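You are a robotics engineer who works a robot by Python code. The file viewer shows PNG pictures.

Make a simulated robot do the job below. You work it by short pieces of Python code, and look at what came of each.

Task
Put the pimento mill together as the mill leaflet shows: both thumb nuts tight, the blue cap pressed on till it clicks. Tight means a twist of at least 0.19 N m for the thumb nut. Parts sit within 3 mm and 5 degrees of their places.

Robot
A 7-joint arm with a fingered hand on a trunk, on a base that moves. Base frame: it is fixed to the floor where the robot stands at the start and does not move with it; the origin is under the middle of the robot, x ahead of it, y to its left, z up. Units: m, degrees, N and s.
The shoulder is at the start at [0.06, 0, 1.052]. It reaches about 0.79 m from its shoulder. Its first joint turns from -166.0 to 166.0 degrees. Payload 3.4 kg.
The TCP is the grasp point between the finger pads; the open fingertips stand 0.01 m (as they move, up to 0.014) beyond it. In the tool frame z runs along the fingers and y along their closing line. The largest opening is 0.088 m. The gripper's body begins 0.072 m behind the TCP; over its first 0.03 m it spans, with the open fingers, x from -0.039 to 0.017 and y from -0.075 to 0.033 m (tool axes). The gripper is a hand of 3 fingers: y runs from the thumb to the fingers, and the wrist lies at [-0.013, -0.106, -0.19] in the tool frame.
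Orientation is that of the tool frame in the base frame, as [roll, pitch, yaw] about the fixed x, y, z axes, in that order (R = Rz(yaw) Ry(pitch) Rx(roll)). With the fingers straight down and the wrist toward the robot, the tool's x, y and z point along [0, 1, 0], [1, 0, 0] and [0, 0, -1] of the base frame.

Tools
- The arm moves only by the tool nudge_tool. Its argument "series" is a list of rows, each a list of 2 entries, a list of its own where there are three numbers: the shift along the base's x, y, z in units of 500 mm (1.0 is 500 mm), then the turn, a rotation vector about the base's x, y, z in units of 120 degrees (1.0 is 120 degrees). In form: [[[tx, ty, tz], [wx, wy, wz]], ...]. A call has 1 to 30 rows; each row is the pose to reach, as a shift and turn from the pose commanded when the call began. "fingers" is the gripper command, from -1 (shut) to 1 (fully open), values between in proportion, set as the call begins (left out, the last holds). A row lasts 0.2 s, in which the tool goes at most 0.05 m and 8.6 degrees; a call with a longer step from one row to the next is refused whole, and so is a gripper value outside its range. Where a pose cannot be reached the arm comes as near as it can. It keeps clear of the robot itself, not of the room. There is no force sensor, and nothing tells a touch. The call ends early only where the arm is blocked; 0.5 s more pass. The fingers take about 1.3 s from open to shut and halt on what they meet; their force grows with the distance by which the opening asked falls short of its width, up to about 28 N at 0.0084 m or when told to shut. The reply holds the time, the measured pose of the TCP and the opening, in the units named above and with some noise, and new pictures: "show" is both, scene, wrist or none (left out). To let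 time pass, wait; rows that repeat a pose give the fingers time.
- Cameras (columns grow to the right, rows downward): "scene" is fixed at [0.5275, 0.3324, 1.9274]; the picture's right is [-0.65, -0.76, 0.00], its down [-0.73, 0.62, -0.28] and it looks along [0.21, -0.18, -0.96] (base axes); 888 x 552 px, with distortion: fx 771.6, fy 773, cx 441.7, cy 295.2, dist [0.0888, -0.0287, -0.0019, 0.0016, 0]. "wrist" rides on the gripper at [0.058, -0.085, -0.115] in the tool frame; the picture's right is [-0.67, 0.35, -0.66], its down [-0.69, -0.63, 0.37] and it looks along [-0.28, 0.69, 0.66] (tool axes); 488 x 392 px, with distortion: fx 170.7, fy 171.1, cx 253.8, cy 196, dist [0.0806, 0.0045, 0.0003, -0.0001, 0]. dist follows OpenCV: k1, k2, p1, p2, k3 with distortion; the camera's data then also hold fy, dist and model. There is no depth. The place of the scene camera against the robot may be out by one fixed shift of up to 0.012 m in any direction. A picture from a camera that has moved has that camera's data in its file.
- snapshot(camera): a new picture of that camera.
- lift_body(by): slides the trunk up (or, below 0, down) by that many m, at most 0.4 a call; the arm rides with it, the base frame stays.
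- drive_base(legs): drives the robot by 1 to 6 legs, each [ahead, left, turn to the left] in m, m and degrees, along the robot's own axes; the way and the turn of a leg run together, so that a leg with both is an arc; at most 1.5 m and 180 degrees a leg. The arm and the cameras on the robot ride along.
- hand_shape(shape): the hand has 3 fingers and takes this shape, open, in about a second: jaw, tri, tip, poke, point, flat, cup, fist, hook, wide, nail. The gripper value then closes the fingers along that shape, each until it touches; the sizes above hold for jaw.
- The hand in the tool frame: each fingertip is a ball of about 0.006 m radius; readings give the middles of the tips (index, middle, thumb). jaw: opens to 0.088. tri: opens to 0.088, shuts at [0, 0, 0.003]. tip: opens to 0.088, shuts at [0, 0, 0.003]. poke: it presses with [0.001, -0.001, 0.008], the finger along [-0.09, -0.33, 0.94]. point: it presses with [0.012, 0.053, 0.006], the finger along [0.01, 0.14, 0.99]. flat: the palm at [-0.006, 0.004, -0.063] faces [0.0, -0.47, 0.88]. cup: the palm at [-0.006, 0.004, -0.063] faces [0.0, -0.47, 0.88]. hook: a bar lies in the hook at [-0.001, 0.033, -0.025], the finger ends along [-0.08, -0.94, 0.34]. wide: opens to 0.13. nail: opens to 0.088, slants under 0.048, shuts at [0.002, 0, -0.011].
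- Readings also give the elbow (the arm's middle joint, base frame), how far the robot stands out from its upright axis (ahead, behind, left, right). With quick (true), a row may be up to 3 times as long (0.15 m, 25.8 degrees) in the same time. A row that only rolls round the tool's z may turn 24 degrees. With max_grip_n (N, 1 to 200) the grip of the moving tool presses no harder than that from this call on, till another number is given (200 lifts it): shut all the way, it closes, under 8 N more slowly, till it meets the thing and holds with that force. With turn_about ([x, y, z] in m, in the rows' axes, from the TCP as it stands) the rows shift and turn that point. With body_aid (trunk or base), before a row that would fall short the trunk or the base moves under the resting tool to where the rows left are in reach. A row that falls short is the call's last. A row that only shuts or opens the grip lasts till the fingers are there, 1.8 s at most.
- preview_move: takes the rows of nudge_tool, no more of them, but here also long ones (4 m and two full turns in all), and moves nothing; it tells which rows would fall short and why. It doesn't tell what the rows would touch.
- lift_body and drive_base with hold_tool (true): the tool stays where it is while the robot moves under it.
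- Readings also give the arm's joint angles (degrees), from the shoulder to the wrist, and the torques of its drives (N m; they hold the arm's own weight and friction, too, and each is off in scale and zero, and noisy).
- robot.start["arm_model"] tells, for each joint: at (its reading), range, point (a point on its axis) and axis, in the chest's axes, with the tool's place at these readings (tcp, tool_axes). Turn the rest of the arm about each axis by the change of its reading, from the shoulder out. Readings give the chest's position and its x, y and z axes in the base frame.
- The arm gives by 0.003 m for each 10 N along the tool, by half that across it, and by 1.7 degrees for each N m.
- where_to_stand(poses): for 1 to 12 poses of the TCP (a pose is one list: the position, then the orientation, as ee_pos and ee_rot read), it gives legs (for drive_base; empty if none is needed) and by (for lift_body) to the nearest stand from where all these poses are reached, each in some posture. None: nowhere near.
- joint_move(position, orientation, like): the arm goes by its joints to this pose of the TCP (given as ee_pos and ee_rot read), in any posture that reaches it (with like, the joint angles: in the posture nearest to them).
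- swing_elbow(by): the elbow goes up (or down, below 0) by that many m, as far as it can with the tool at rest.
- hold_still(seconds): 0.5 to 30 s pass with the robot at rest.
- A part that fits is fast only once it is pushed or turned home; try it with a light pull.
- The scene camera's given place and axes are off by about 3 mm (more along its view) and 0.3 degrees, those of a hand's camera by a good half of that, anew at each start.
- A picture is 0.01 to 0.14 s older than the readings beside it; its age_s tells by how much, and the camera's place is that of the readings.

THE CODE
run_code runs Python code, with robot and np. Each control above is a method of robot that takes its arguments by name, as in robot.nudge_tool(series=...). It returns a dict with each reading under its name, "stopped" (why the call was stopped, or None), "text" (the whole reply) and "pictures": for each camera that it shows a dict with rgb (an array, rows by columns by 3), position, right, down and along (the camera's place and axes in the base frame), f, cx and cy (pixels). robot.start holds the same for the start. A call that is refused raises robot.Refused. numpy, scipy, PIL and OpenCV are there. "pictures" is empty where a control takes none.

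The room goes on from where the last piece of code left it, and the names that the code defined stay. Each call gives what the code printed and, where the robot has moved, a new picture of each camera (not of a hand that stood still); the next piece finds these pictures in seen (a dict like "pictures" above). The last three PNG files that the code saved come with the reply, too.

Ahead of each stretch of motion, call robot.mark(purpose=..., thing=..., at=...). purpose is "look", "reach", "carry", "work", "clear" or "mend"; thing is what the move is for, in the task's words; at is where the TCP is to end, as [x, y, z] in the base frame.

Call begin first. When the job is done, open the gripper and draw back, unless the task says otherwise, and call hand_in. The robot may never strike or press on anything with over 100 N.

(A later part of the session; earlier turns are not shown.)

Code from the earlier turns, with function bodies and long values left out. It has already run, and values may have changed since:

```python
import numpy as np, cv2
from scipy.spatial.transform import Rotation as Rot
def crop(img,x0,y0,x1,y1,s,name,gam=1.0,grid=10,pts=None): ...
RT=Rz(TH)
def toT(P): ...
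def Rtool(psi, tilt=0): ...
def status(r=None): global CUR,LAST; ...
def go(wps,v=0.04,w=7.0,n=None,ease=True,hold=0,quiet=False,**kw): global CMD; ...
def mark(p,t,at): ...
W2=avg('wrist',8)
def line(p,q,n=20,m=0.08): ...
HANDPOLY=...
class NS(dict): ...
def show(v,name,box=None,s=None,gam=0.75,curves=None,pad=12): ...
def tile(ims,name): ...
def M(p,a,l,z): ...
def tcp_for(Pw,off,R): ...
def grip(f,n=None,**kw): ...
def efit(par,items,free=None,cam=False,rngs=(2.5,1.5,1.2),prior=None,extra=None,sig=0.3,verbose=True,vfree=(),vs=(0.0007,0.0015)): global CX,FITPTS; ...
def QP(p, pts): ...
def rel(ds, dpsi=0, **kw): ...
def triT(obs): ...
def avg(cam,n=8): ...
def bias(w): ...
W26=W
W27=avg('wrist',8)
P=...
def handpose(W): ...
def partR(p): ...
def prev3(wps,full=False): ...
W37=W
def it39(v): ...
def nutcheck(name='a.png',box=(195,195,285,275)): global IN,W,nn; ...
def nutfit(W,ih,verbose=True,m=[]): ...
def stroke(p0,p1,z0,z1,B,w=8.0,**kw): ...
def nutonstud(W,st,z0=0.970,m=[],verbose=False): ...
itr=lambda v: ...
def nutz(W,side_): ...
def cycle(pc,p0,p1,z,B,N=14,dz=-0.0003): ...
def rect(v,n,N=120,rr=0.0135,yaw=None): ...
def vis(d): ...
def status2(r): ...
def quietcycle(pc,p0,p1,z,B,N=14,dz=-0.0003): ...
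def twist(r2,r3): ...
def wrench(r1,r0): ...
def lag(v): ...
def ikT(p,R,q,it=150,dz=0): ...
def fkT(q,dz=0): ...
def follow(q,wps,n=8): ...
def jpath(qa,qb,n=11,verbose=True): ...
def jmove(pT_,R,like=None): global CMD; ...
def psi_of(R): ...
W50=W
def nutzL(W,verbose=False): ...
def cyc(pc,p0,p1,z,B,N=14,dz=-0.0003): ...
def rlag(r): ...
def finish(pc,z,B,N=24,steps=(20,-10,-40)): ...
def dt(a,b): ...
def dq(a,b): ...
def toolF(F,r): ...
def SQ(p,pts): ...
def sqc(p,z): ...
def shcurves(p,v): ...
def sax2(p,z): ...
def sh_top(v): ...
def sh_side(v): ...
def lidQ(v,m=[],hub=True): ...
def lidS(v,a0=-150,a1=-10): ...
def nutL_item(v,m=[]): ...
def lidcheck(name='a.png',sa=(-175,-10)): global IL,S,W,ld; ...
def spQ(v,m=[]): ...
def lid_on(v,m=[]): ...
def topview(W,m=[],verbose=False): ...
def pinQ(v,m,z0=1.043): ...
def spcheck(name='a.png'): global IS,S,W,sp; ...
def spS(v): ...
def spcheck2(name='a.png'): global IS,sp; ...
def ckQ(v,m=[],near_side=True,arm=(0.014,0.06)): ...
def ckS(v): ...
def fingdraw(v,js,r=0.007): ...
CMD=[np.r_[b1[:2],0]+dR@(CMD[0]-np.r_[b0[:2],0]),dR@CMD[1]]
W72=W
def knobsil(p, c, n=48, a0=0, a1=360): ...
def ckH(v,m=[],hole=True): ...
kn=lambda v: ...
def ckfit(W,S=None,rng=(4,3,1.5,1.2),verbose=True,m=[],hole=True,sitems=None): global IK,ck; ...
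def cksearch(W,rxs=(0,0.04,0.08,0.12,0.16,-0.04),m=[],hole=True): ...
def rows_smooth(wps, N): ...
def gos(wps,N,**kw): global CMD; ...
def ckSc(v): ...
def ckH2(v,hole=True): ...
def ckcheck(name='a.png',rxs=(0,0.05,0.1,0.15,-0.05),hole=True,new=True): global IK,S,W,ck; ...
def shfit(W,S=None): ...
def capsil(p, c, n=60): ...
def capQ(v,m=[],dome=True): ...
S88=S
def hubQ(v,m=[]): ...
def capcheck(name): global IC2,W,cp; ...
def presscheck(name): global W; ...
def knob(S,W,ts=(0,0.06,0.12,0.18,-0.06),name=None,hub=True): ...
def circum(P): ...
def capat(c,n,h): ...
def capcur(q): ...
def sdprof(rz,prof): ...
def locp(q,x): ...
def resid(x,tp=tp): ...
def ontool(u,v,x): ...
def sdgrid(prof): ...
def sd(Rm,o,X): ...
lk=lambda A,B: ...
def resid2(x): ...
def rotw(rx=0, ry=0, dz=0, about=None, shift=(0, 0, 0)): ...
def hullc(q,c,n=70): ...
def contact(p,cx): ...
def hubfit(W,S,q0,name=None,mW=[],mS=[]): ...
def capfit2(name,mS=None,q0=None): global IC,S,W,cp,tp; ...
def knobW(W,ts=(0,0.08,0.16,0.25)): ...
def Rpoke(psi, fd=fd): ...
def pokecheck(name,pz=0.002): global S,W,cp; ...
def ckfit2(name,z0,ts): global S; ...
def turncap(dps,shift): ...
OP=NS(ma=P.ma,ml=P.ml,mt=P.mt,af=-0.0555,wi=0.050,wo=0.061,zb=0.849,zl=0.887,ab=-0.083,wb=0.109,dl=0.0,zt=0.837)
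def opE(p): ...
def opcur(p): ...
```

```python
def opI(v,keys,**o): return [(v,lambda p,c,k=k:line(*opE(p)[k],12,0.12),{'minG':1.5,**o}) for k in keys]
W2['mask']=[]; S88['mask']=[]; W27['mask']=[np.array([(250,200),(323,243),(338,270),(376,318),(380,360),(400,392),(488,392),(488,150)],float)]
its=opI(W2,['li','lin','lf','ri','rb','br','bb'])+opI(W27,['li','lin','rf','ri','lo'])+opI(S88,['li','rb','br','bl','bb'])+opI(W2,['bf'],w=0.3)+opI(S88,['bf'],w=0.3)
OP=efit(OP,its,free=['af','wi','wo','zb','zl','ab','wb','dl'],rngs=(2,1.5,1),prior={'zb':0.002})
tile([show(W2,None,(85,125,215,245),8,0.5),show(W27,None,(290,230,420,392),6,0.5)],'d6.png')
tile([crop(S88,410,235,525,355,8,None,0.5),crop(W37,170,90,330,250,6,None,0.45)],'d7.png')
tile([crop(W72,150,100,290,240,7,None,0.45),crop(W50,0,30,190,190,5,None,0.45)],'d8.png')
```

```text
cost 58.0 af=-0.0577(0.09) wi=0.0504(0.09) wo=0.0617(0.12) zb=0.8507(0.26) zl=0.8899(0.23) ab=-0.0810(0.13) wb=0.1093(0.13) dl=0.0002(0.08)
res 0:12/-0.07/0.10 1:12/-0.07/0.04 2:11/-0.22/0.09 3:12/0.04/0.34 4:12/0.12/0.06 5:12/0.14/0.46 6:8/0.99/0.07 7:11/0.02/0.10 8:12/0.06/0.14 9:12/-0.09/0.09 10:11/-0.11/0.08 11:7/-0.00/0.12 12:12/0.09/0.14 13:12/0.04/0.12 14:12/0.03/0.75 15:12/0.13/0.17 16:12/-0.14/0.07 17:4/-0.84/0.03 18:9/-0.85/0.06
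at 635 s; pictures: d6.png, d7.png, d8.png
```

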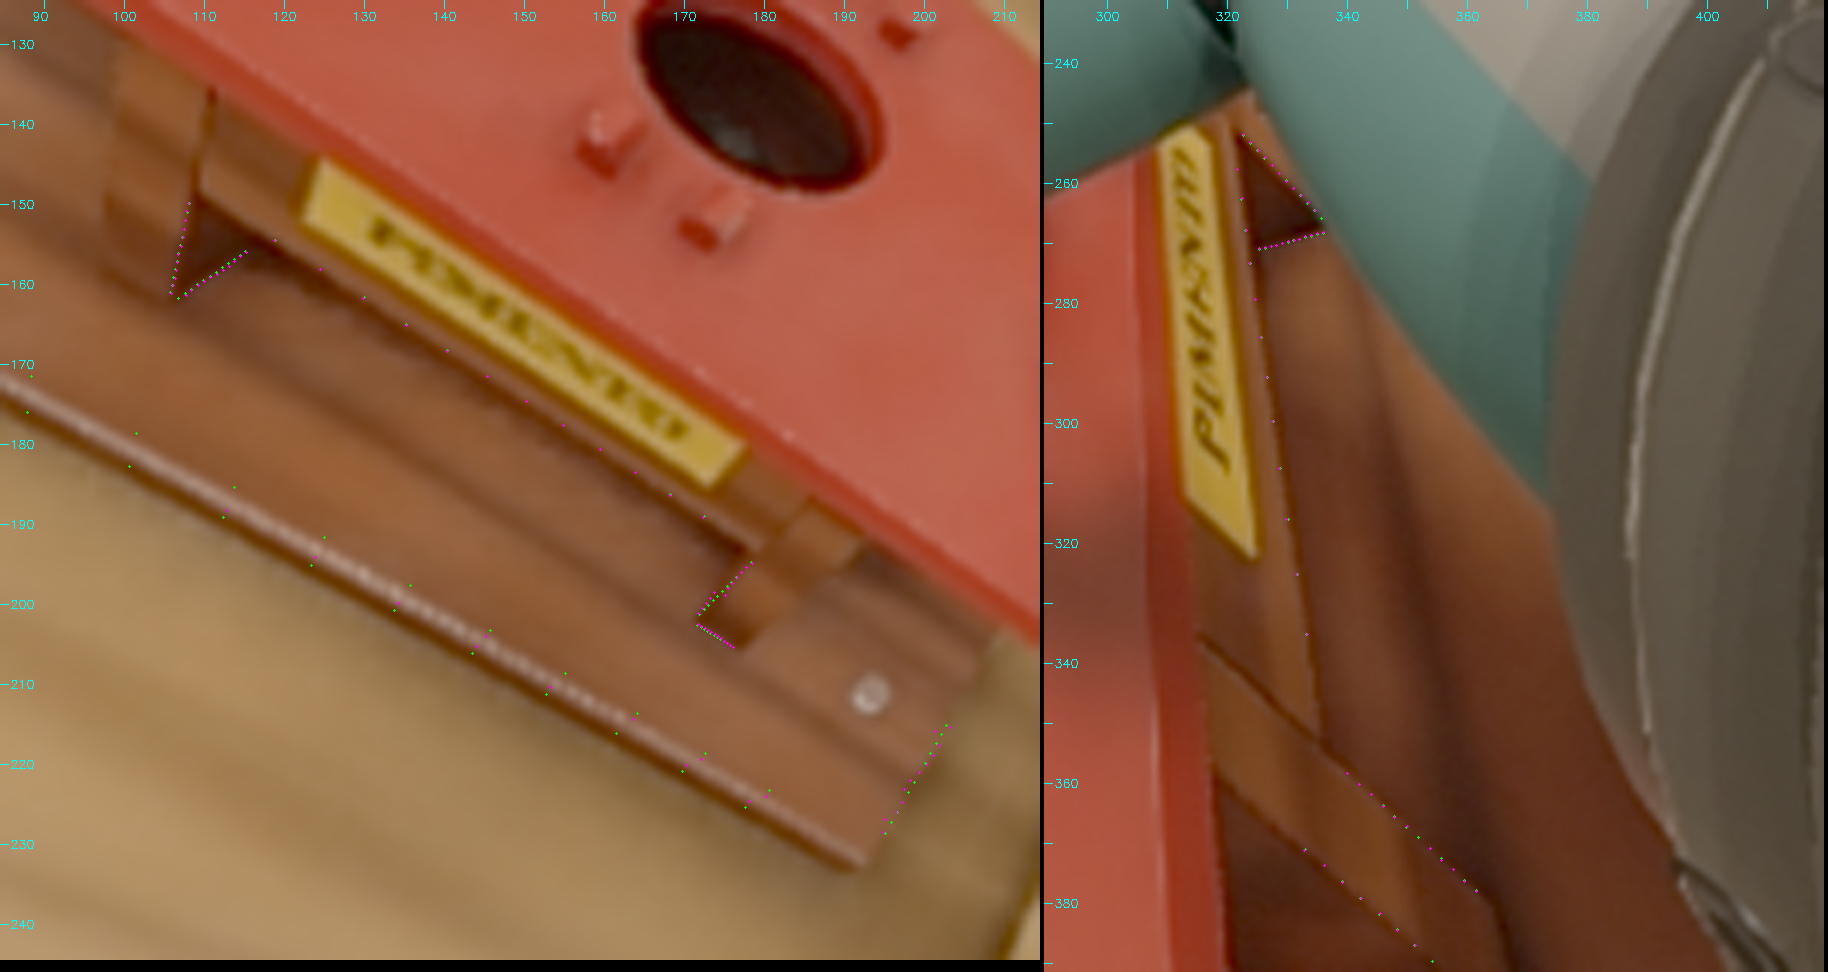

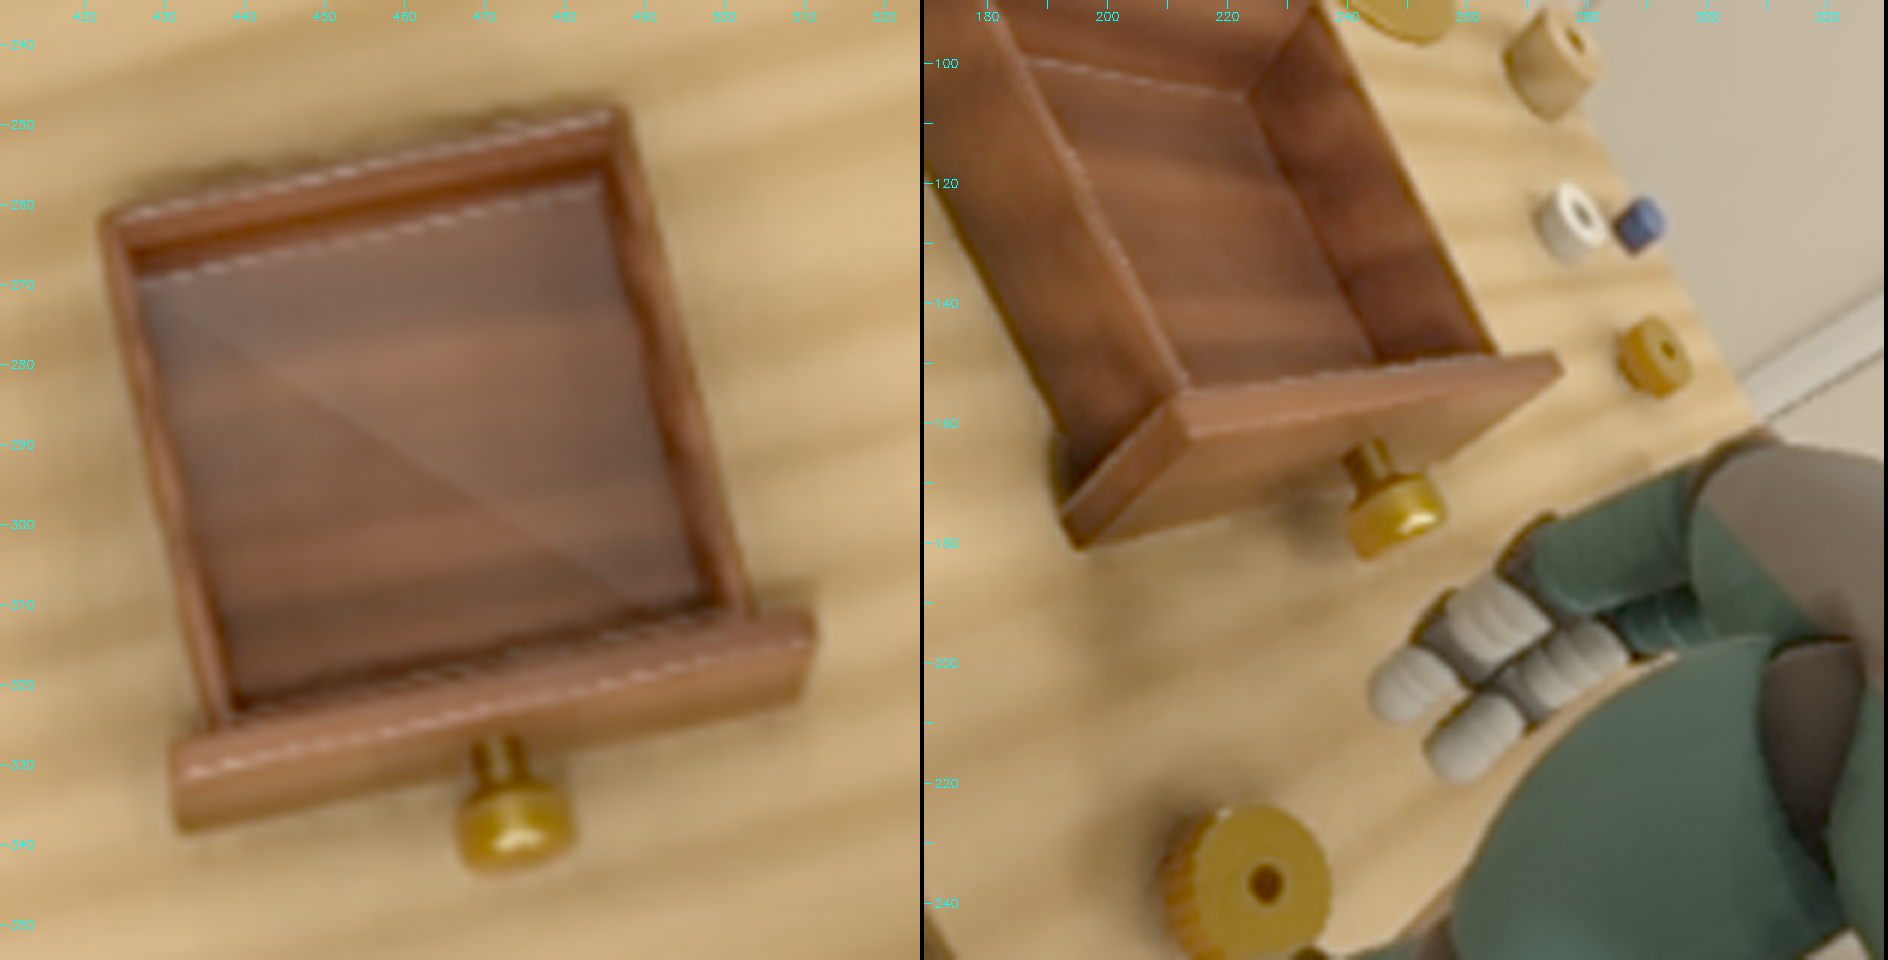

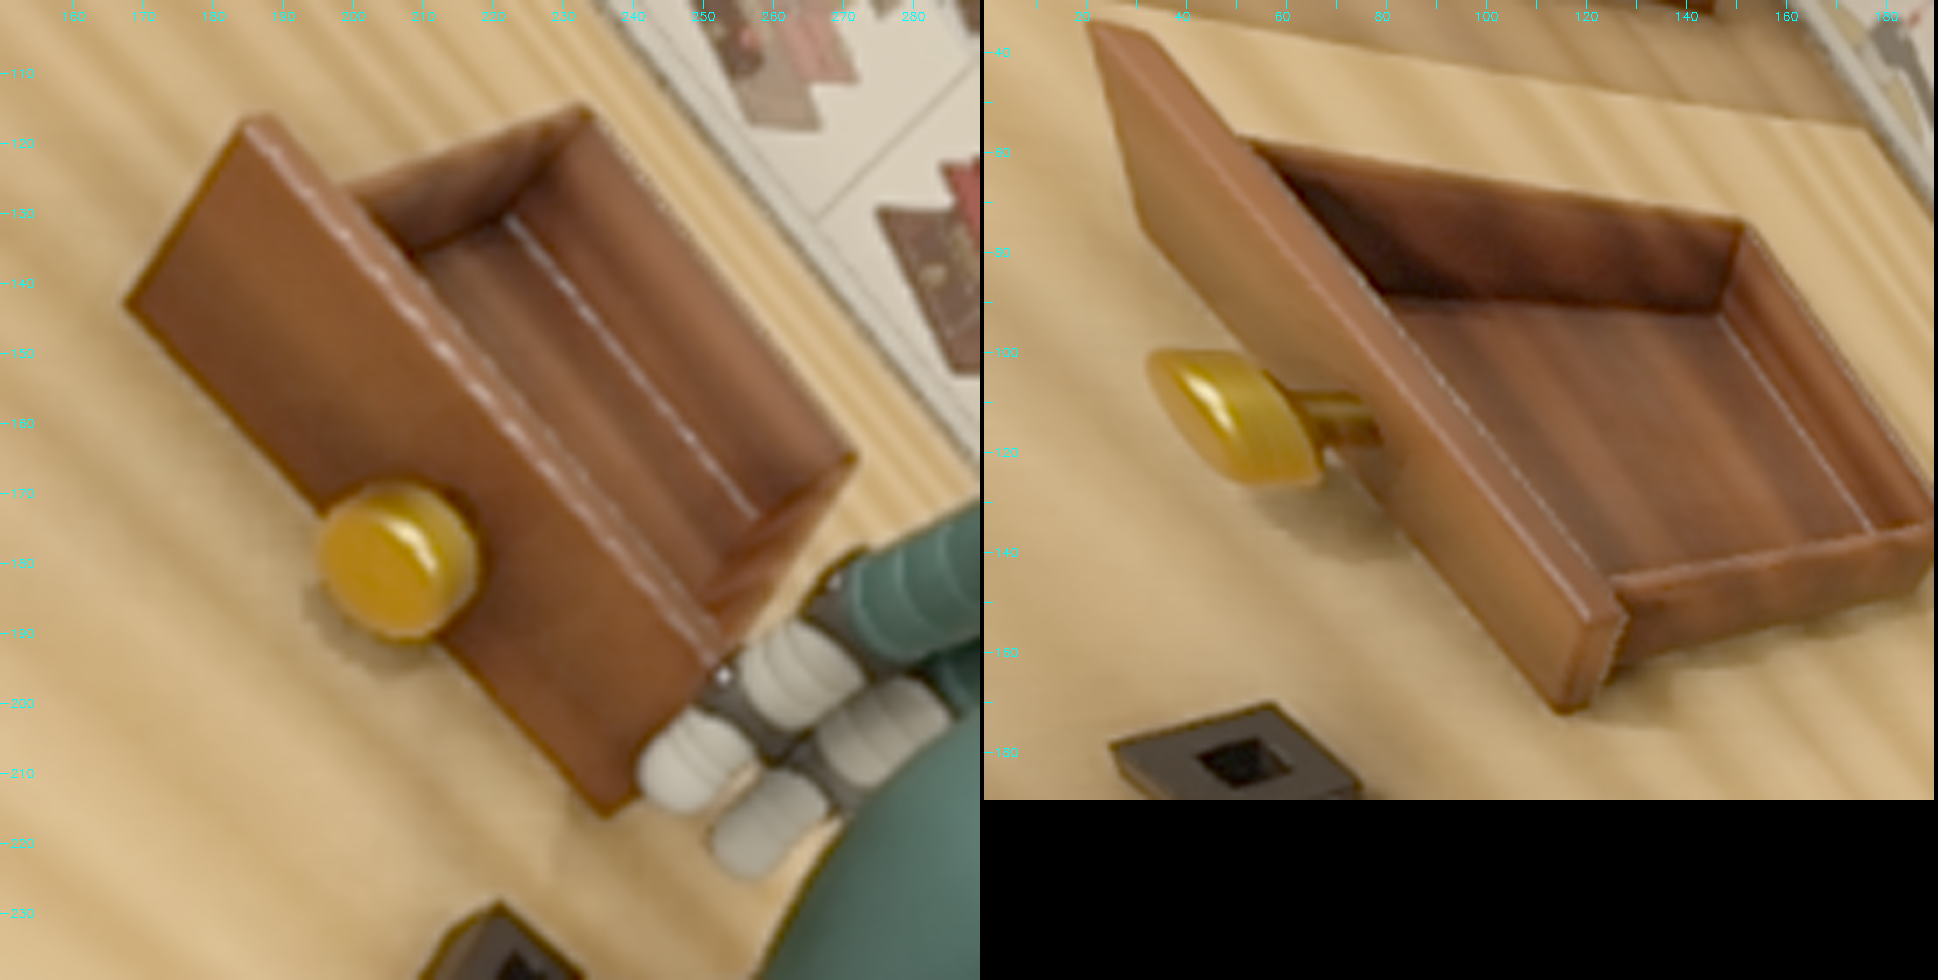

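```python
DR=NS(a=-0.1355,l=-0.259,z=0.8482,t=np.radians(-5.5),rx=0.0,ry=0.0,hw=0.048,dp=0.099,hh=0.0335,pw=0.0572,pt=0.007,ph=0.041,kz=0.0212,kd=0.028,kr=0.0105,kl=0.010,p0=0.0)
def drE(p):
    E=dict(tl=((0,p.hw,p.hh),(p.dp,p.hw,p.hh)),tr=((0,-p.hw,p.hh),(p.dp,-p.hw,p.hh)),tb=((p.dp,p.hw,p.hh),(p.dp,-p.hw,p.hh)),
     bl=((0,p.hw,0),(p.dp,p.hw,0)),br=((0,-p.hw,0),(p.dp,-p.hw,0)),vl=((p.dp,p.hw,0),(p.dp,p.hw,p.hh)),vr=((p.dp,-p.hw,0),(p.dp,-p.hw,p.hh)),
     pb=((-p.pt,p.pw,p.p0),(-p.pt,-p.pw,p.p0)),ptf=((-p.pt,p.pw,p.ph),(-p.pt,-p.pw,p.ph)),ptb=((0,p.pw,p.ph),(0,-p.pw,p.ph)),
     plf=((-p.pt,p.pw,p.p0),(-p.pt,p.pw,p.ph)),prf=((-p.pt,-p.pw,p.p0),(-p.pt,-p.pw,p.ph)),plb=((0,p.pw,p.p0),(0,p.pw,p.ph)),prb=((0,-p.pw,p.p0),(0,-p.pw,p.ph)),
     ptl=((0,p.pw,p.ph),(-p.pt,p.pw,p.ph)),ptr=((0,-p.pw,p.ph),(-p.pt,-p.pw,p.ph)),pbl=((0,p.pw,p.p0),(-p.pt,p.pw,p.p0)),pbr=((0,-p.pw,p.p0),(-p.pt,-p.pw,p.p0)))
    return E
def drI(v,keys,**o): return [(v,lambda p,c,k=k:QP(p,line(*drE(p)[k],5 if k[:3] in('ptl','ptr','pbl','pbr') else 14,0.2 if k[:3] in('ptl','ptr','pbl','pbr') else 0.1)),{'minG':2.5,**o}) for k in keys]
def kcirc(p,x,n=30): t_=np.linspace(0,2*np.pi,n); return QP(p,np.c_[np.full(n,x),p.kr*np.cos(t_),p.kz+p.kr*np.sin(t_)])
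def drcur(p): return [QP(p,line(*e,14,0)) for e in drE(p).values()]+[kcirc(p,-p.kd),kcirc(p,-p.kd+p.kl)]
W37['d']=np.zeros(6)
for v in (W37,W50,W72): v['mask']=[HANDPOLY]
W72['mask']=[np.array([(238,205),(252,188),(275,174),(300,165),(300,240),(238,240)],float)]; W37['mask']=[]; W50['mask']=[]
its=drI(S88,['tl','tr','tb','pb','plf','ptl','ptr','prf'])+drI(W37,['bl','tr','pb','prf','ptr','pbl','ptb'])+drI(W50,['tl','tb','br','plf','ptl','pb','pbr'])+drI(W72,['tl','tb','tr','plf','pb','ptl'])
DR=efit(DR,its,free=['a','l','t','hw','dp','hh','pw','pt','ph','p0'],vfree=[W37],rngs=(3,2,1.2),prior={'p0':0.001})
tile([show(S88,None,(410,235,525,355),8,0.5,curves=drcur(DR)),show(W37,None,(170,70,300,200),7,0.45,curves=drcur(DR))],'d9.png')
tile([show(W72,None,(150,100,290,240),7,0.45,curves=drcur(DR)),show(W50,None,(0,20,200,190),5,0.45,curves=drcur(DR))],'d10.png')
```

```text
cost 67.8 a=-0.1353(0.19) l=-0.2599(0.07) t=-0.0963(1.03) hw=0.0483(0.08) dp=0.0987(0.26) hh=0.0344(0.15) pw=0.0573(0.08) pt=0.0078(0.18) ph=0.0421(0.15) p0=-0.0003(0.16)
res 1:14/0.13/0.13 2:11/-0.39/0.16 3:13/-0.14/0.12 4:6/1.00/0.17 5:4/-0.92/0.18 6:5/-0.10/0.04 7:14/0.40/0.04 8:13/0.20/0.30 9:14/-0.05/0.05 10:12/-0.07/0.20 11:14/0.02/0.05 12:5/0.20/0.09 13:5/0.29/0.04 14:14/-0.03/0.25 15:14/-0.21/0.13 16:14/0.21/0.08 17:13/-0.39/0.25 18:14/-0.05/0.10 19:5/0.03/0.10 20:13/-0.03/0.19 21:5/0.14/0.09 22:14/0.03/0.16 23:14/0.15/0.10 24:9/0.21/0.06 25:14/0.04/0.08 26:10/0.04/0.10 27:5/0.02/0.09
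  view d (T, mm, mrad) [ 1.16 -2.14  0.11] [ 0.29 -0.92 -1.19]
at 635 s; pictures: d9.png, d10.png
```

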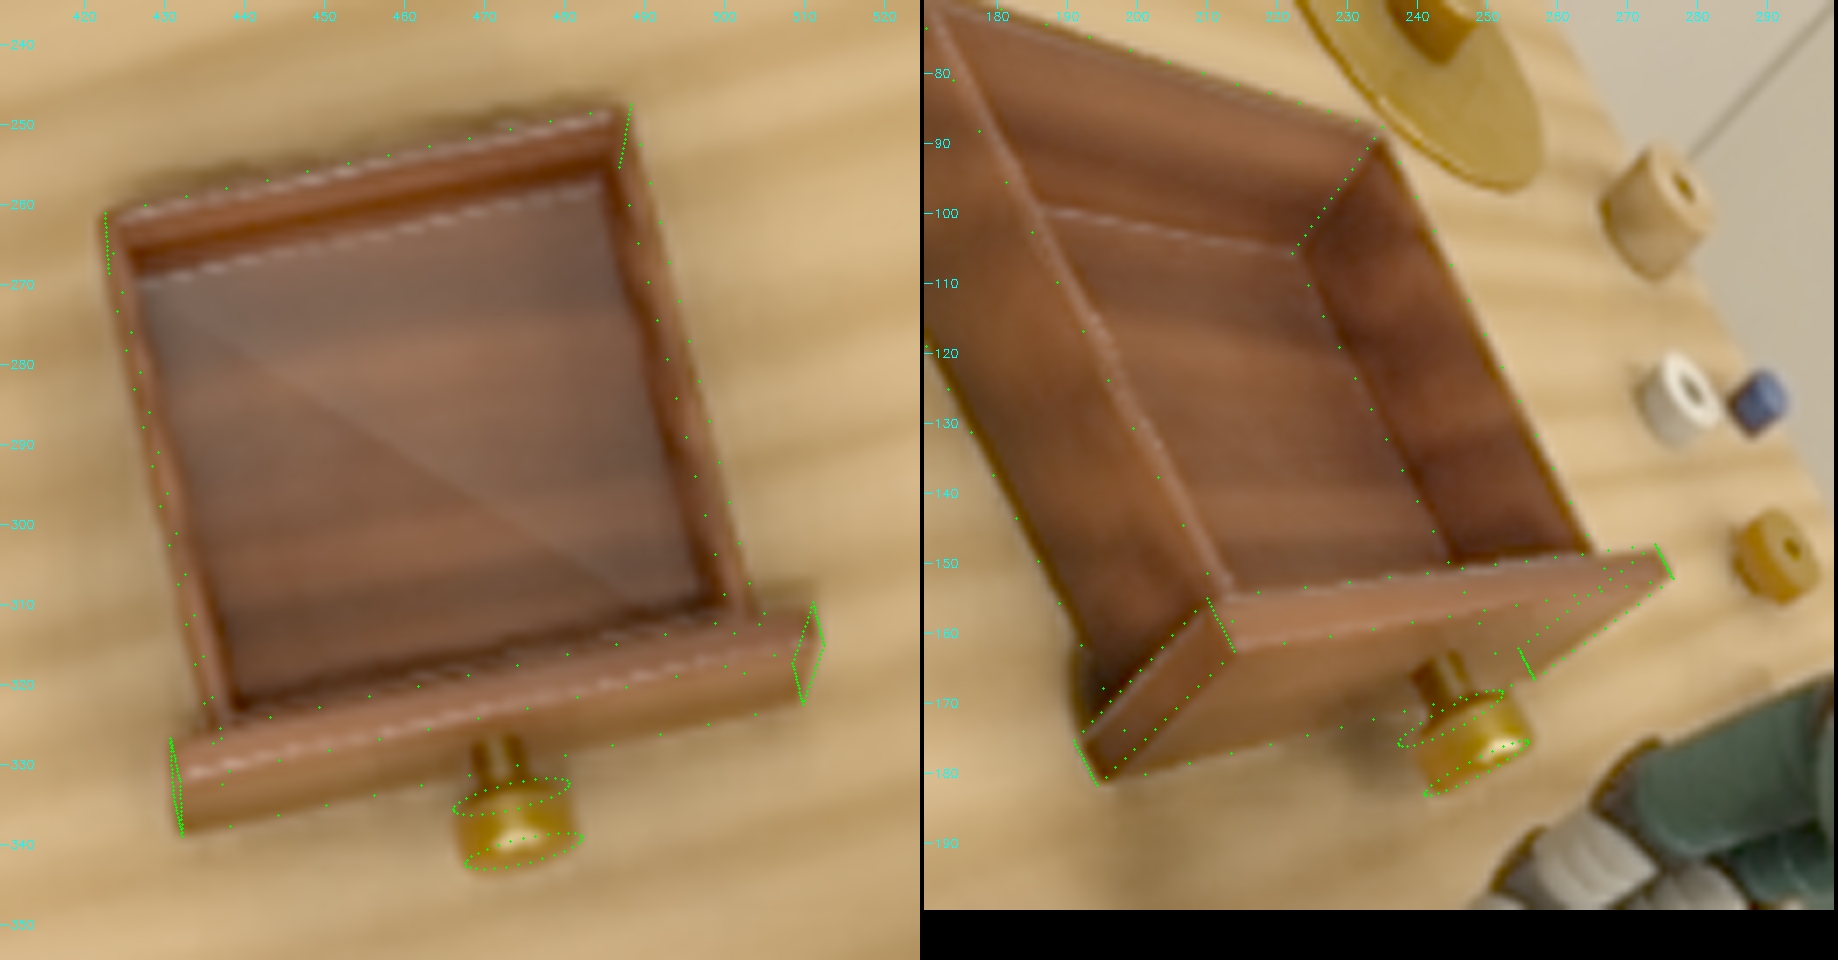

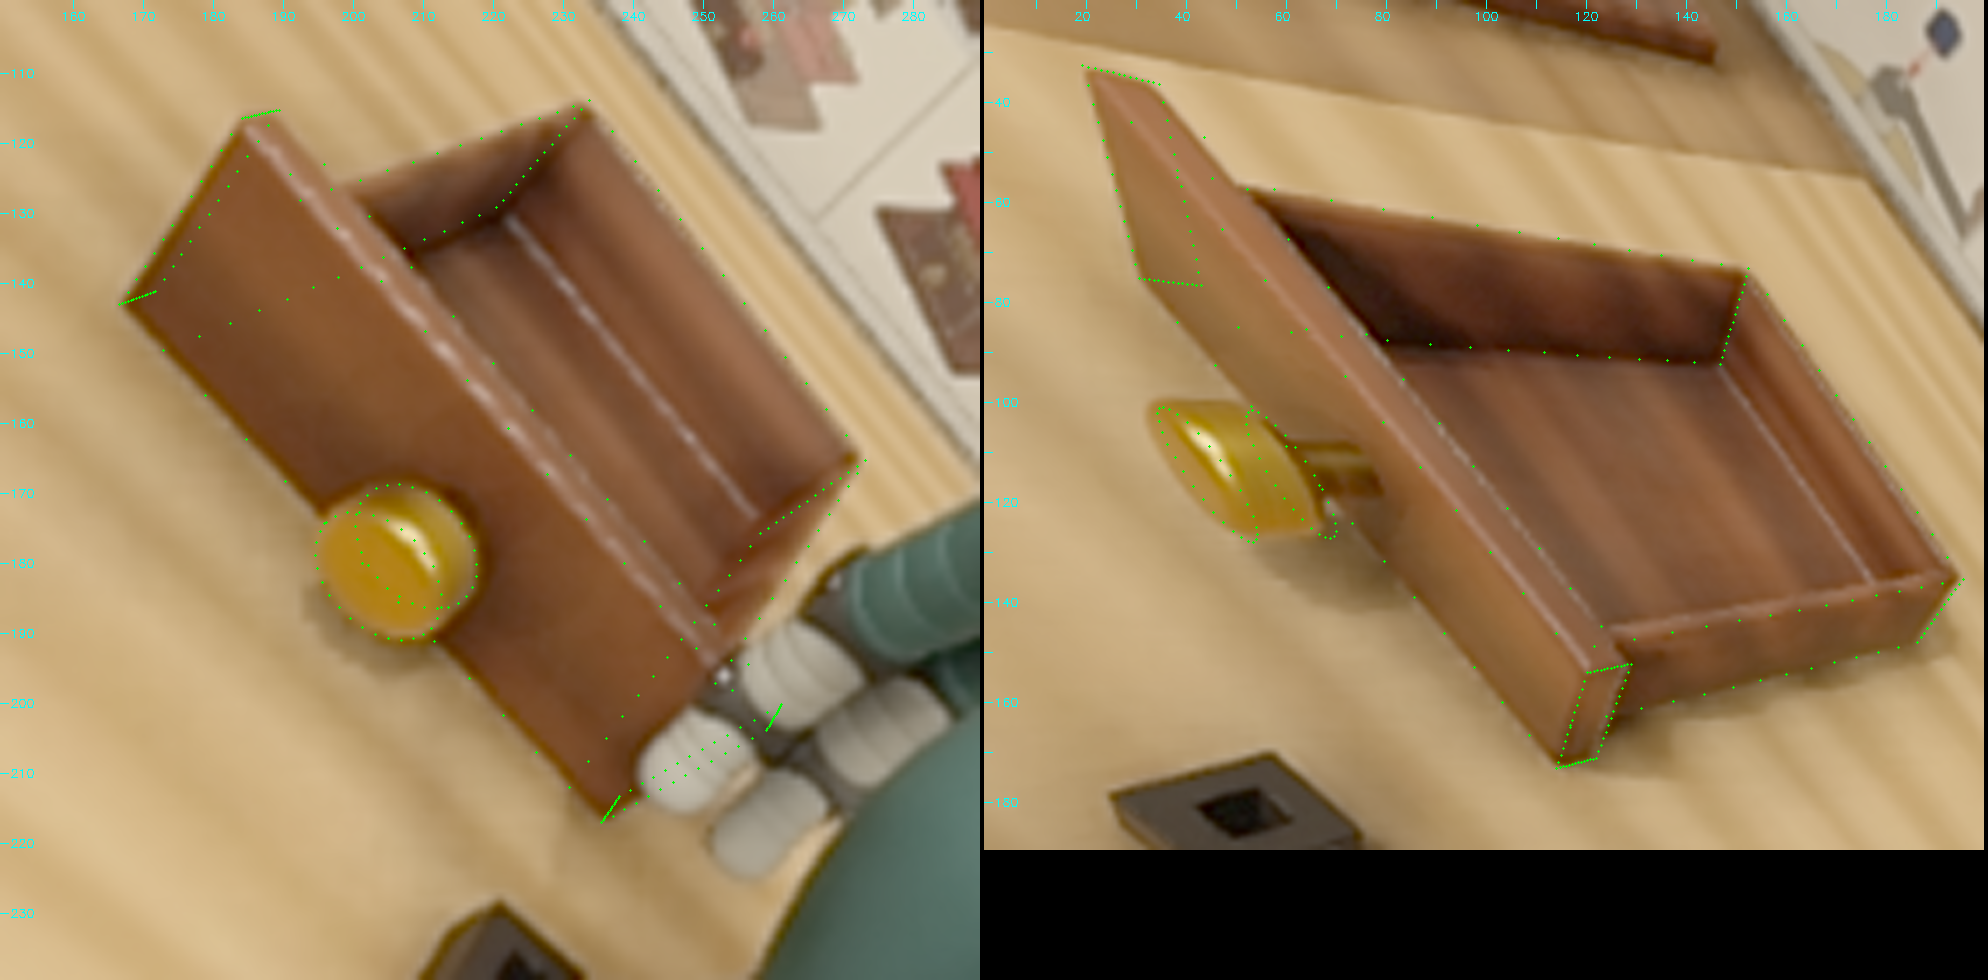

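```python
def Rdr(psi,th_): return Rtool(psi)@Rot.from_rotvec([0,-np.radians(th_),0]).as_matrix()
GX,GZ=0.024,0.020
dps=np.degrees(DR.t); Rg=Rdr(90+dps,18); Ri=Rdr(90+np.degrees(P.mt),18)
gpt=QP(DR,np.array([GX,0,GZ])); print(gpt, RT.T@Rg[:,2])
c_=toT(CMD[0])
pathA=[(c_+[0,0,0.035],CMD[1]),((-0.05,-0.03,1.115),Rdr(12,4)),((-0.10,-0.15,1.08),Rdr(48,11)),(gpt+[-0.006,0.01,0.12],Rdr(80,17)),(gpt+[0,0,0.075],Rg)]
pathB=[(gpt,Rg),(gpt+[0,0,0.03],Rg),((-0.16,-0.15,0.905),Ri),((-0.155,0.0,0.885),Ri),((-0.15,0,0.872),Ri),((-0.085,0,0.872),Ri),((-0.10,0,0.92),Ri),((-0.16,0,0.875),Ri),((-0.105,0,0.872),Ri)]
print(prev3(pathA)); print(prev3(pathA+pathB,True)[:1500])
```

```text
[-0.1115 -0.2622  0.8682] [ 0.3076 -0.0297 -0.9511]
every row is in reach
every row is in reach
fingertips at the last pose, as now bent (base frame): [[0.832, 0.383, 0.867], [0.845, 0.378, 0.872], [0.818, 0.337, 0.869]]
at 635 s; pictures: scene, wrist
```

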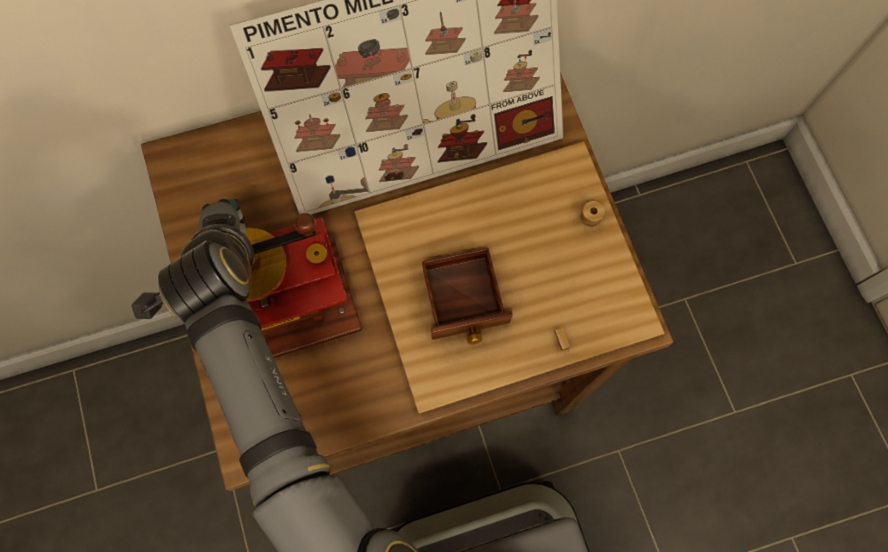

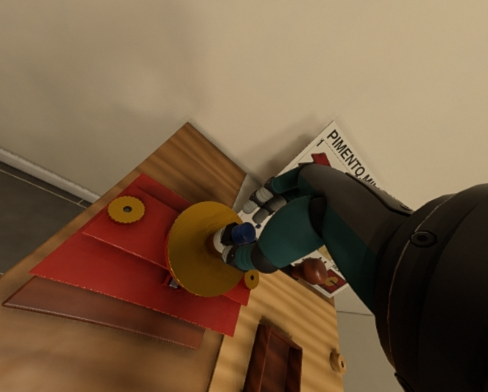

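```python
mark('reach','drawer',gpt)
go(pathA,v=0.03,w=7.5,fingers=1,max_grip_n=200)
r=robot.hand_shape(shape='wide'); status(r)
W=avg('wrist',10); S=avg('scene',10); W142,S142=W,S
tile([show(W,None,(60,90,400,392),3,0.5,curves=drcur(DR)),show(S,None,(380,180,580,400),4,0.6,curves=drcur(DR))],'d11.png')
```

```text
t 639.6 stop None T [-0.1117 -0.2618  0.943 ] psi 84.24 zax [ 0.309  -0.0347 -0.9504] err(mm) [-0.29  0.38 -0.24] open 0.0835
   q [-15.0, 30.1, -46.4, 103.6, 66.6, 73.7, -150.2] tau [-0.78, -9.3, -1.59, -4.04, 0.43, 0.28, 0.03] tips [[0.0054, 0.0505, 0.0021], [-0.0098, 0.0501, 0.0031], [-0.0001, -0.0495, 0.0007]] trunk [-0.529, 0.061]
t 640.5 stop None T [-0.1118 -0.2615  0.9427] psi 84.24 zax [ 0.309  -0.0346 -0.9504] err(mm) [-0.39  0.66 -0.52] open 0.1197
   q [-15.0, 30.1, -46.4, 103.7, 66.7, 73.6, -150.2] tau [-0.06, -8.69, -1.63, -4.18, 0.39, 0.32, 0.02] tips [[0.0052, 0.0688, -0.0092], [-0.0104, 0.0693, -0.0096], [0.0007, -0.0709, -0.012]] trunk [-0.529, 0.061]
at 644 s; pictures: scene, wrist, d11.png
```

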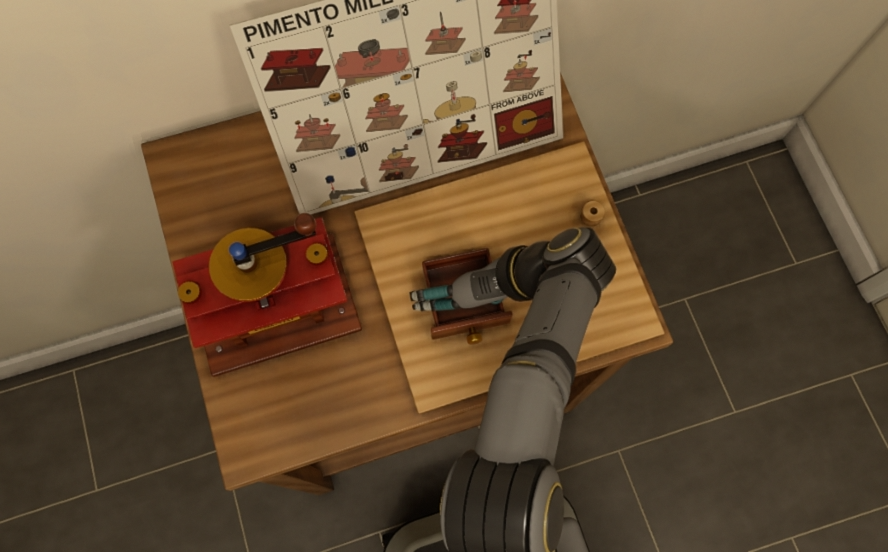

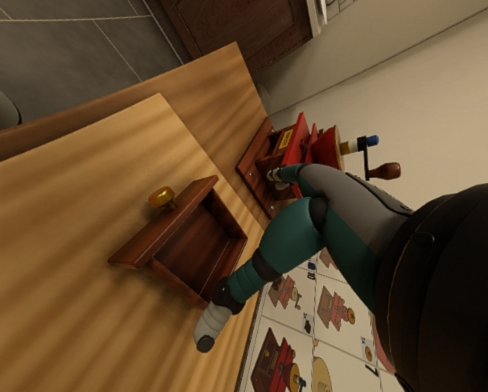

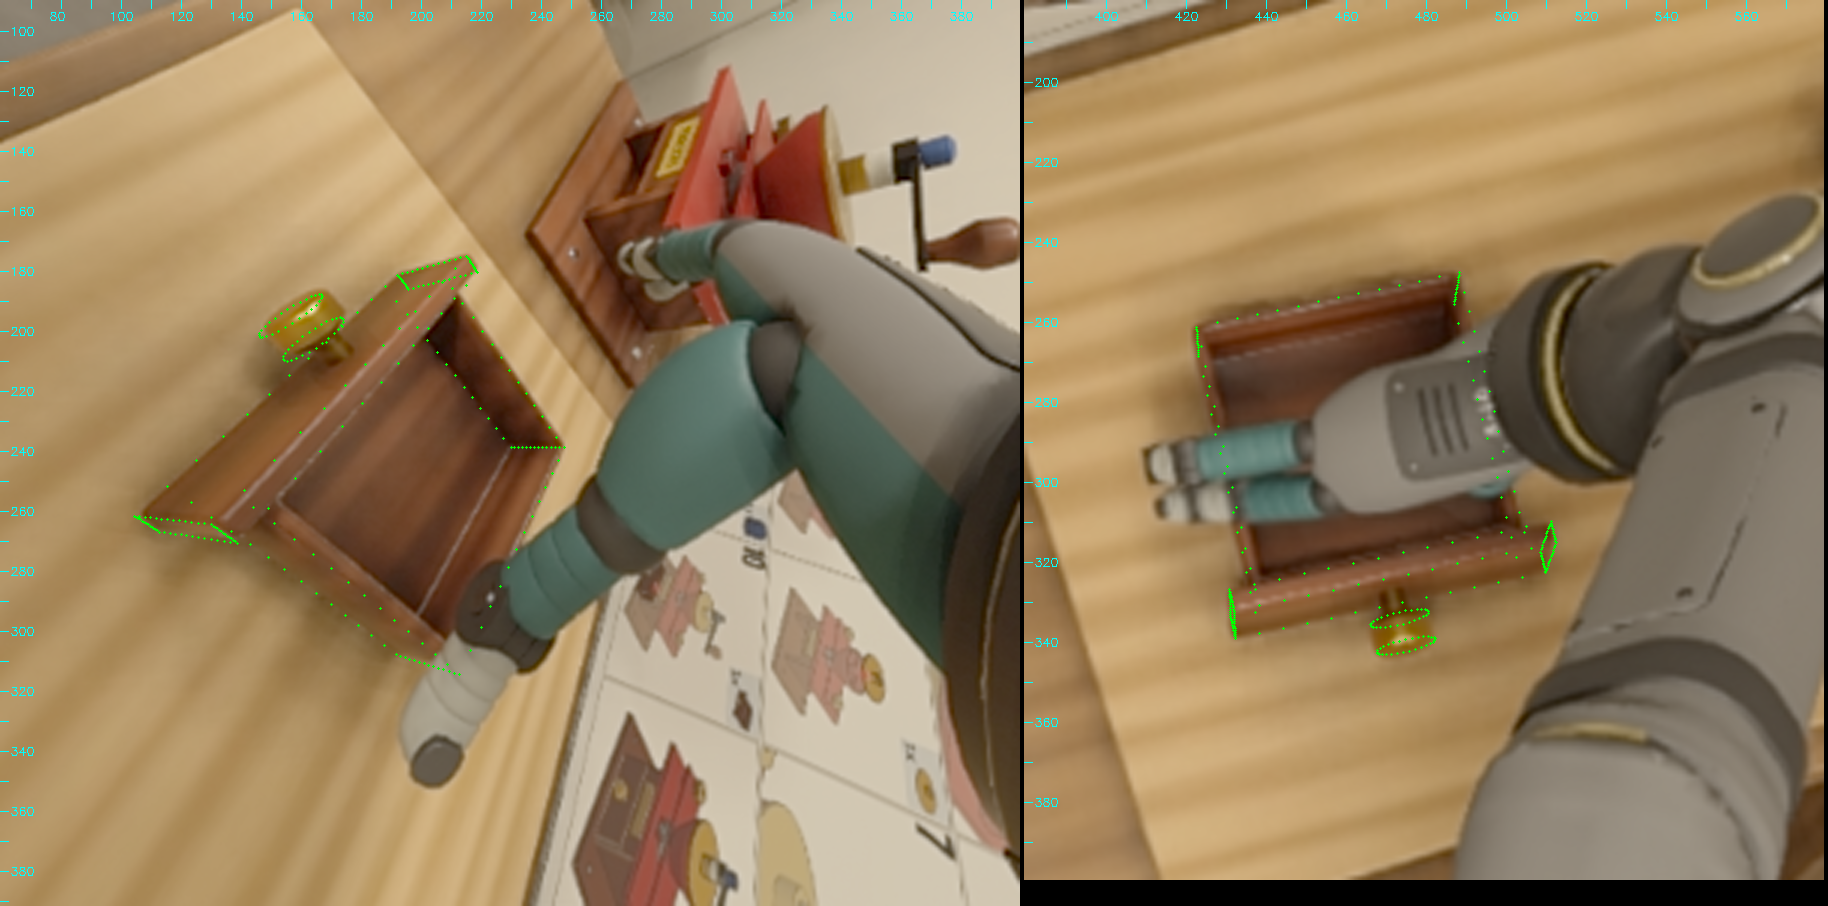

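```python
WDM=np.array([(188,335),(210,285),(255,248),(262,215),(262,165),(305,160),(488,180),(488,392),(370,392),(360,290),(325,250),(280,285),(245,312),(210,358)],float)
W['mask']=[WDM]; W['d']=np.zeros(6)
DK=['tl','tb','br','pb','prf','plf','ptl','pbr']
efit(DR,drI(W,DK),free=[],vfree=[W],rngs=(3,1.5,1),vs=(0.001,0.002))
b=bias(W); print(b*1e3)
tg=tcp_for(gpt,[-0.001,0.0,0.0],Rg)-b; print(tg)
go([(tg+[0,0,0.03],Rg),(tg,Rg)],v=0.018,fingers=0.84)
W=avg('wrist',10); S=avg('scene',10); W143,S143=W,S
tile([show(W,None,(110,110,330,340),4,0.5,curves=drcur(DR)),show(S,None,(400,220,560,380),6,0.6,curves=drcur(DR))],'d12.png')
```

```text
cost 15.9 
res 0:14/-0.02/0.05 1:5/0.02/0.06 2:11/0.07/0.40 3:13/-0.01/0.05 4:12/-0.21/0.18 5:14/0.11/0.09 6:5/-0.11/0.12 7:5/-0.53/0.12
  view d (T, mm, mrad) [ 0.23  0.05 -1.68] [-1.2  -0.67 -2.23]
[-0.1687  0.7101 -2.2166]
[-0.1122 -0.2628  0.8701]
t 645.3 stop None T [-0.1126 -0.2598  0.869 ] psi 84.36 zax [ 0.3095 -0.0336 -0.9503] err(mm) [-0.35  3.   -1.07] open 0.1202
   q [-11.4, 39.4, -41.7, 105.7, 75.0, 70.0, -160.2] tau [0.17, -9.4, -1.86, -3.65, 0.43, 0.33, -0.01] tips [[0.0056, 0.065, -0.0077], [-0.0086, 0.0655, -0.0072], [-0.0008, -0.0659, -0.0087]] trunk [-0.529, 0.061]
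at 645 s; pictures: scene, wrist, d12.png
```

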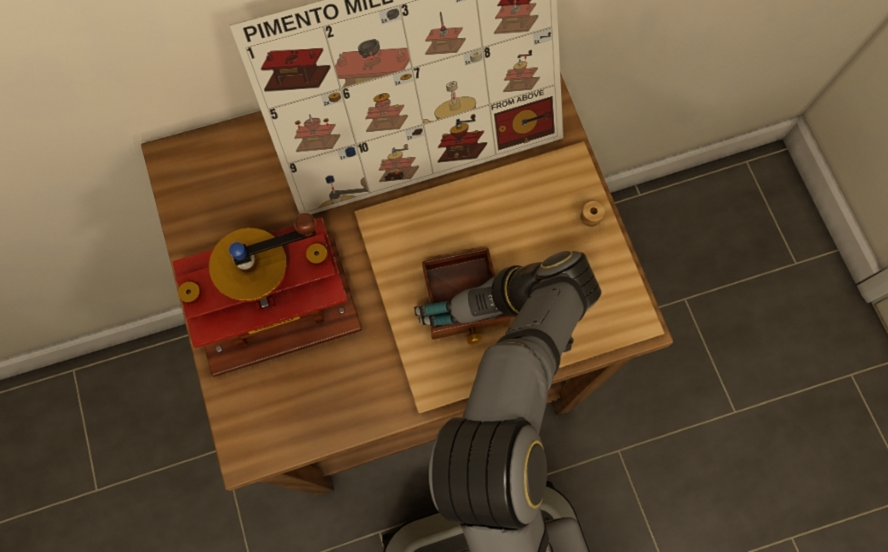

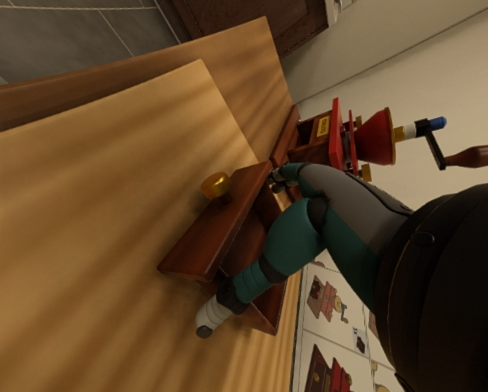

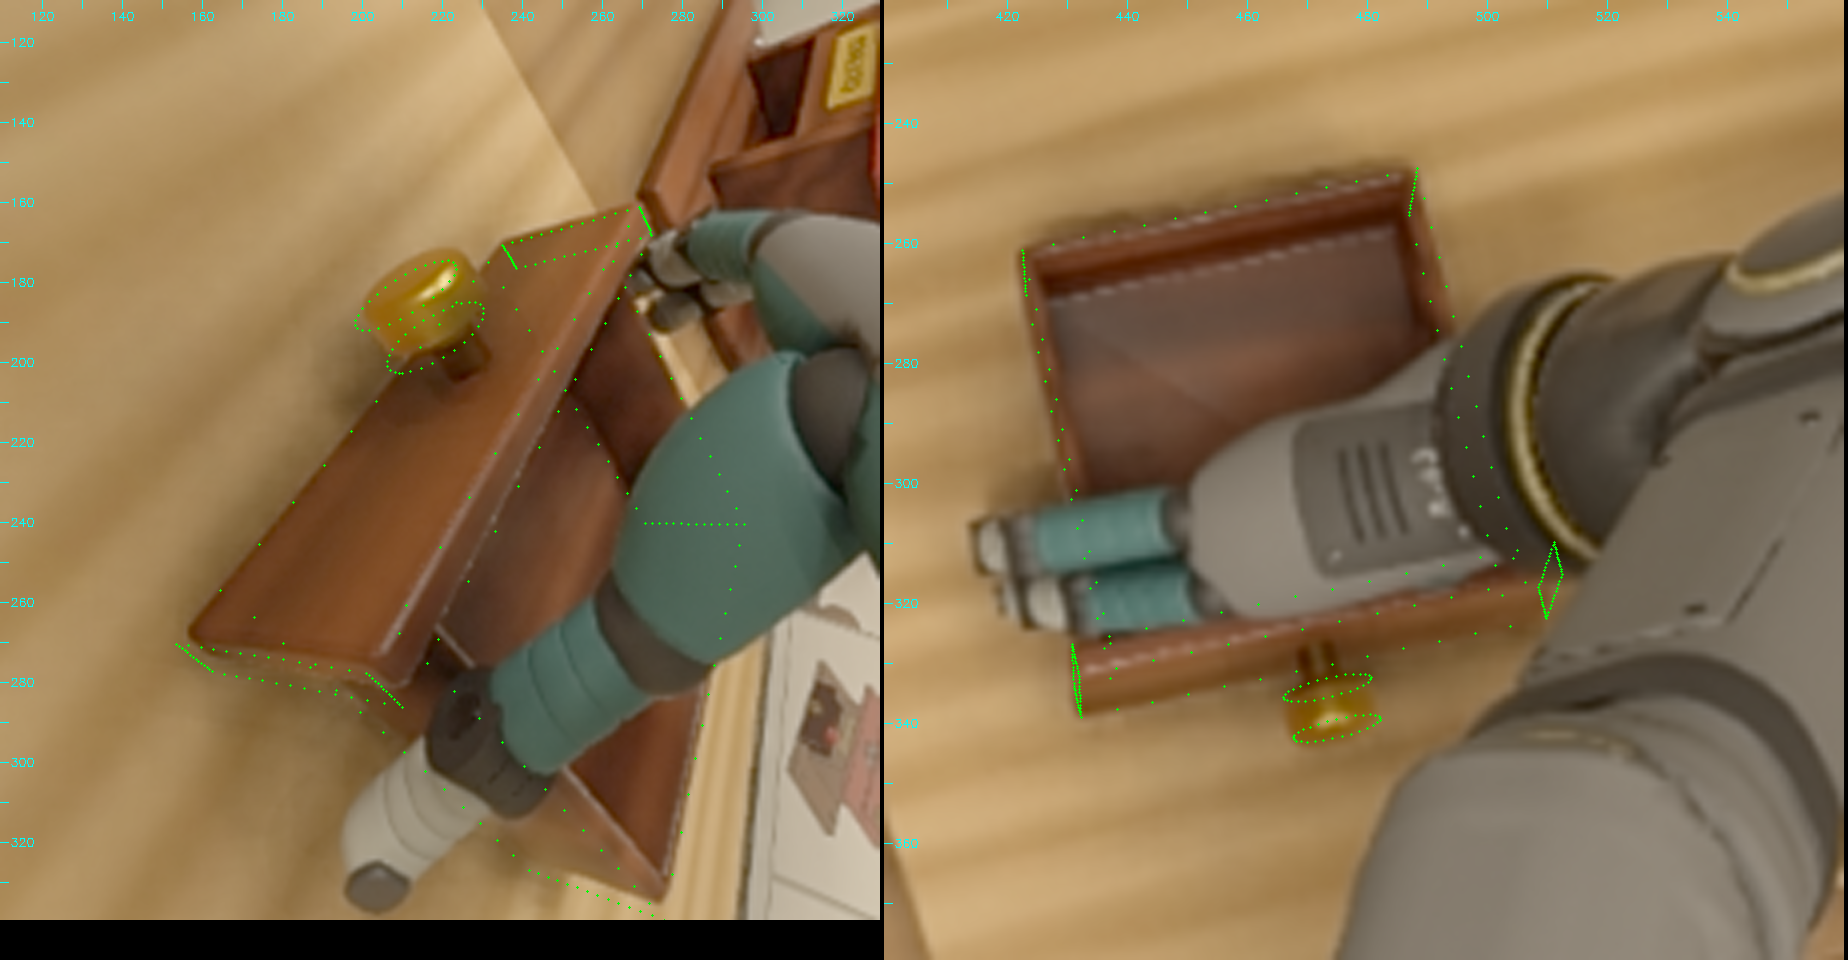

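```python
WDM2=np.array([(190,322),(214,275),(255,252),(262,215),(266,190),(266,165),(305,158),(488,180),(488,392),(370,392),(360,290),(325,250),(285,288),(245,316),(205,342)],float)
W['mask']=[WDM2]; W['d']=np.zeros(6)
DK=['pb','prf','plf','ptr','tb','vr','ptf']
def drIW(W): return drI(W,['pb','plf','prf','tb','vr','br'])+drI(W,['ptf','ptr','pbr'],w=0.4)
efit(DR,drIW(W),free=[],vfree=[W],rngs=(5,3,1.5,1),vs=(0.002,0.002))
print('bias',bias(W)*1e3); t_,R_=handpose(W); print('TCP on drawer',np.round(partR(DR).T@(t_-[DR.a,DR.l,DR.z])*1e3,1))
off=partR(DR).T@(t_-[DR.a,DR.l,DR.z])
a0=show(W,None,(130,140,310,345),5,0.5)
rel([[0,-off[1],0]],v=0.003,fingers=-1,max_grip_n=16,hold=1)
grip(-1,16); RFREE=LAST
W=avg('wrist',10); S=avg('scene',10); W144,S144=W,S
W['mask']=[WDM2]; W['d']=W143['d'].copy()
tile([a0,show(W,None,(130,140,310,345),5,0.5,curves=drcur(DR))],'d13.png')
t_,R_=handpose(W); print('tips on drawer',[np.round(partR(DR).T@(t_+R_@np.array(x)-[DR.a,DR.l,DR.z])*1e3,1).tolist() for x in LAST['fingertips']])
```

```text
cost 27.5 
res 0:13/-0.02/0.36 1:14/0.02/0.08 2:12/-0.14/0.18 3:5/0.03/0.10 4:13/0.13/0.09 5:3/-0.14/0.28 6:3/1.33/0.07 7:4/0.06/0.24 8:4/-0.86/0.10
  view d (T, mm, mrad) [ 0.48 -1.17 -0.26] [-1.   -0.12 -9.06]
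bias [ 0.1272  1.8306 -1.3322]
TCP on drawer [23.2  1.1 20.6]
t 646.4 stop None T [-0.1121 -0.2618  0.8695] psi 84.36 zax [ 0.3098 -0.0338 -0.9502] err(mm) [ 0.18  2.16 -0.64] open 0.1039
   q [-11.1, 39.6, -41.6, 105.5, 75.0, 70.1, -160.3] tau [-0.66, -9.96, -2.35, -3.53, 0.28, 0.24, 0.04] tips [[0.0058, 0.0588, -0.0032], [-0.0091, 0.052, 0.003], [0.0005, -0.0613, -0.0054]] trunk [-0.529, 0.061]
   moved(mm) [ 0.53 -1.98  0.42]
t 647.3 stop None T [-0.1123 -0.2618  0.8704] psi 84.42 zax [ 0.3087 -0.0358 -0.9505] err(mm) [-0.06  2.13  0.34] open 0.0982
   q [-11.3, 39.4, -41.8, 105.5, 74.8, 70.0, -160.1] tau [-1.1, -9.0, -1.38, -3.01, 0.18, 0.58, 0.13] tips [[0.0044, 0.0544, -0.0008], [-0.0091, 0.052, 0.003], [-0.0002, -0.0546, -0.0006]] trunk [-0.529, 0.061]
tips on drawer [[19.8, 53.6, 21.0], [33.8, 51.1, 21.6], [23.2, -55.4, 23.0]]
at 647 s; pictures: scene, wrist, d13.png
```

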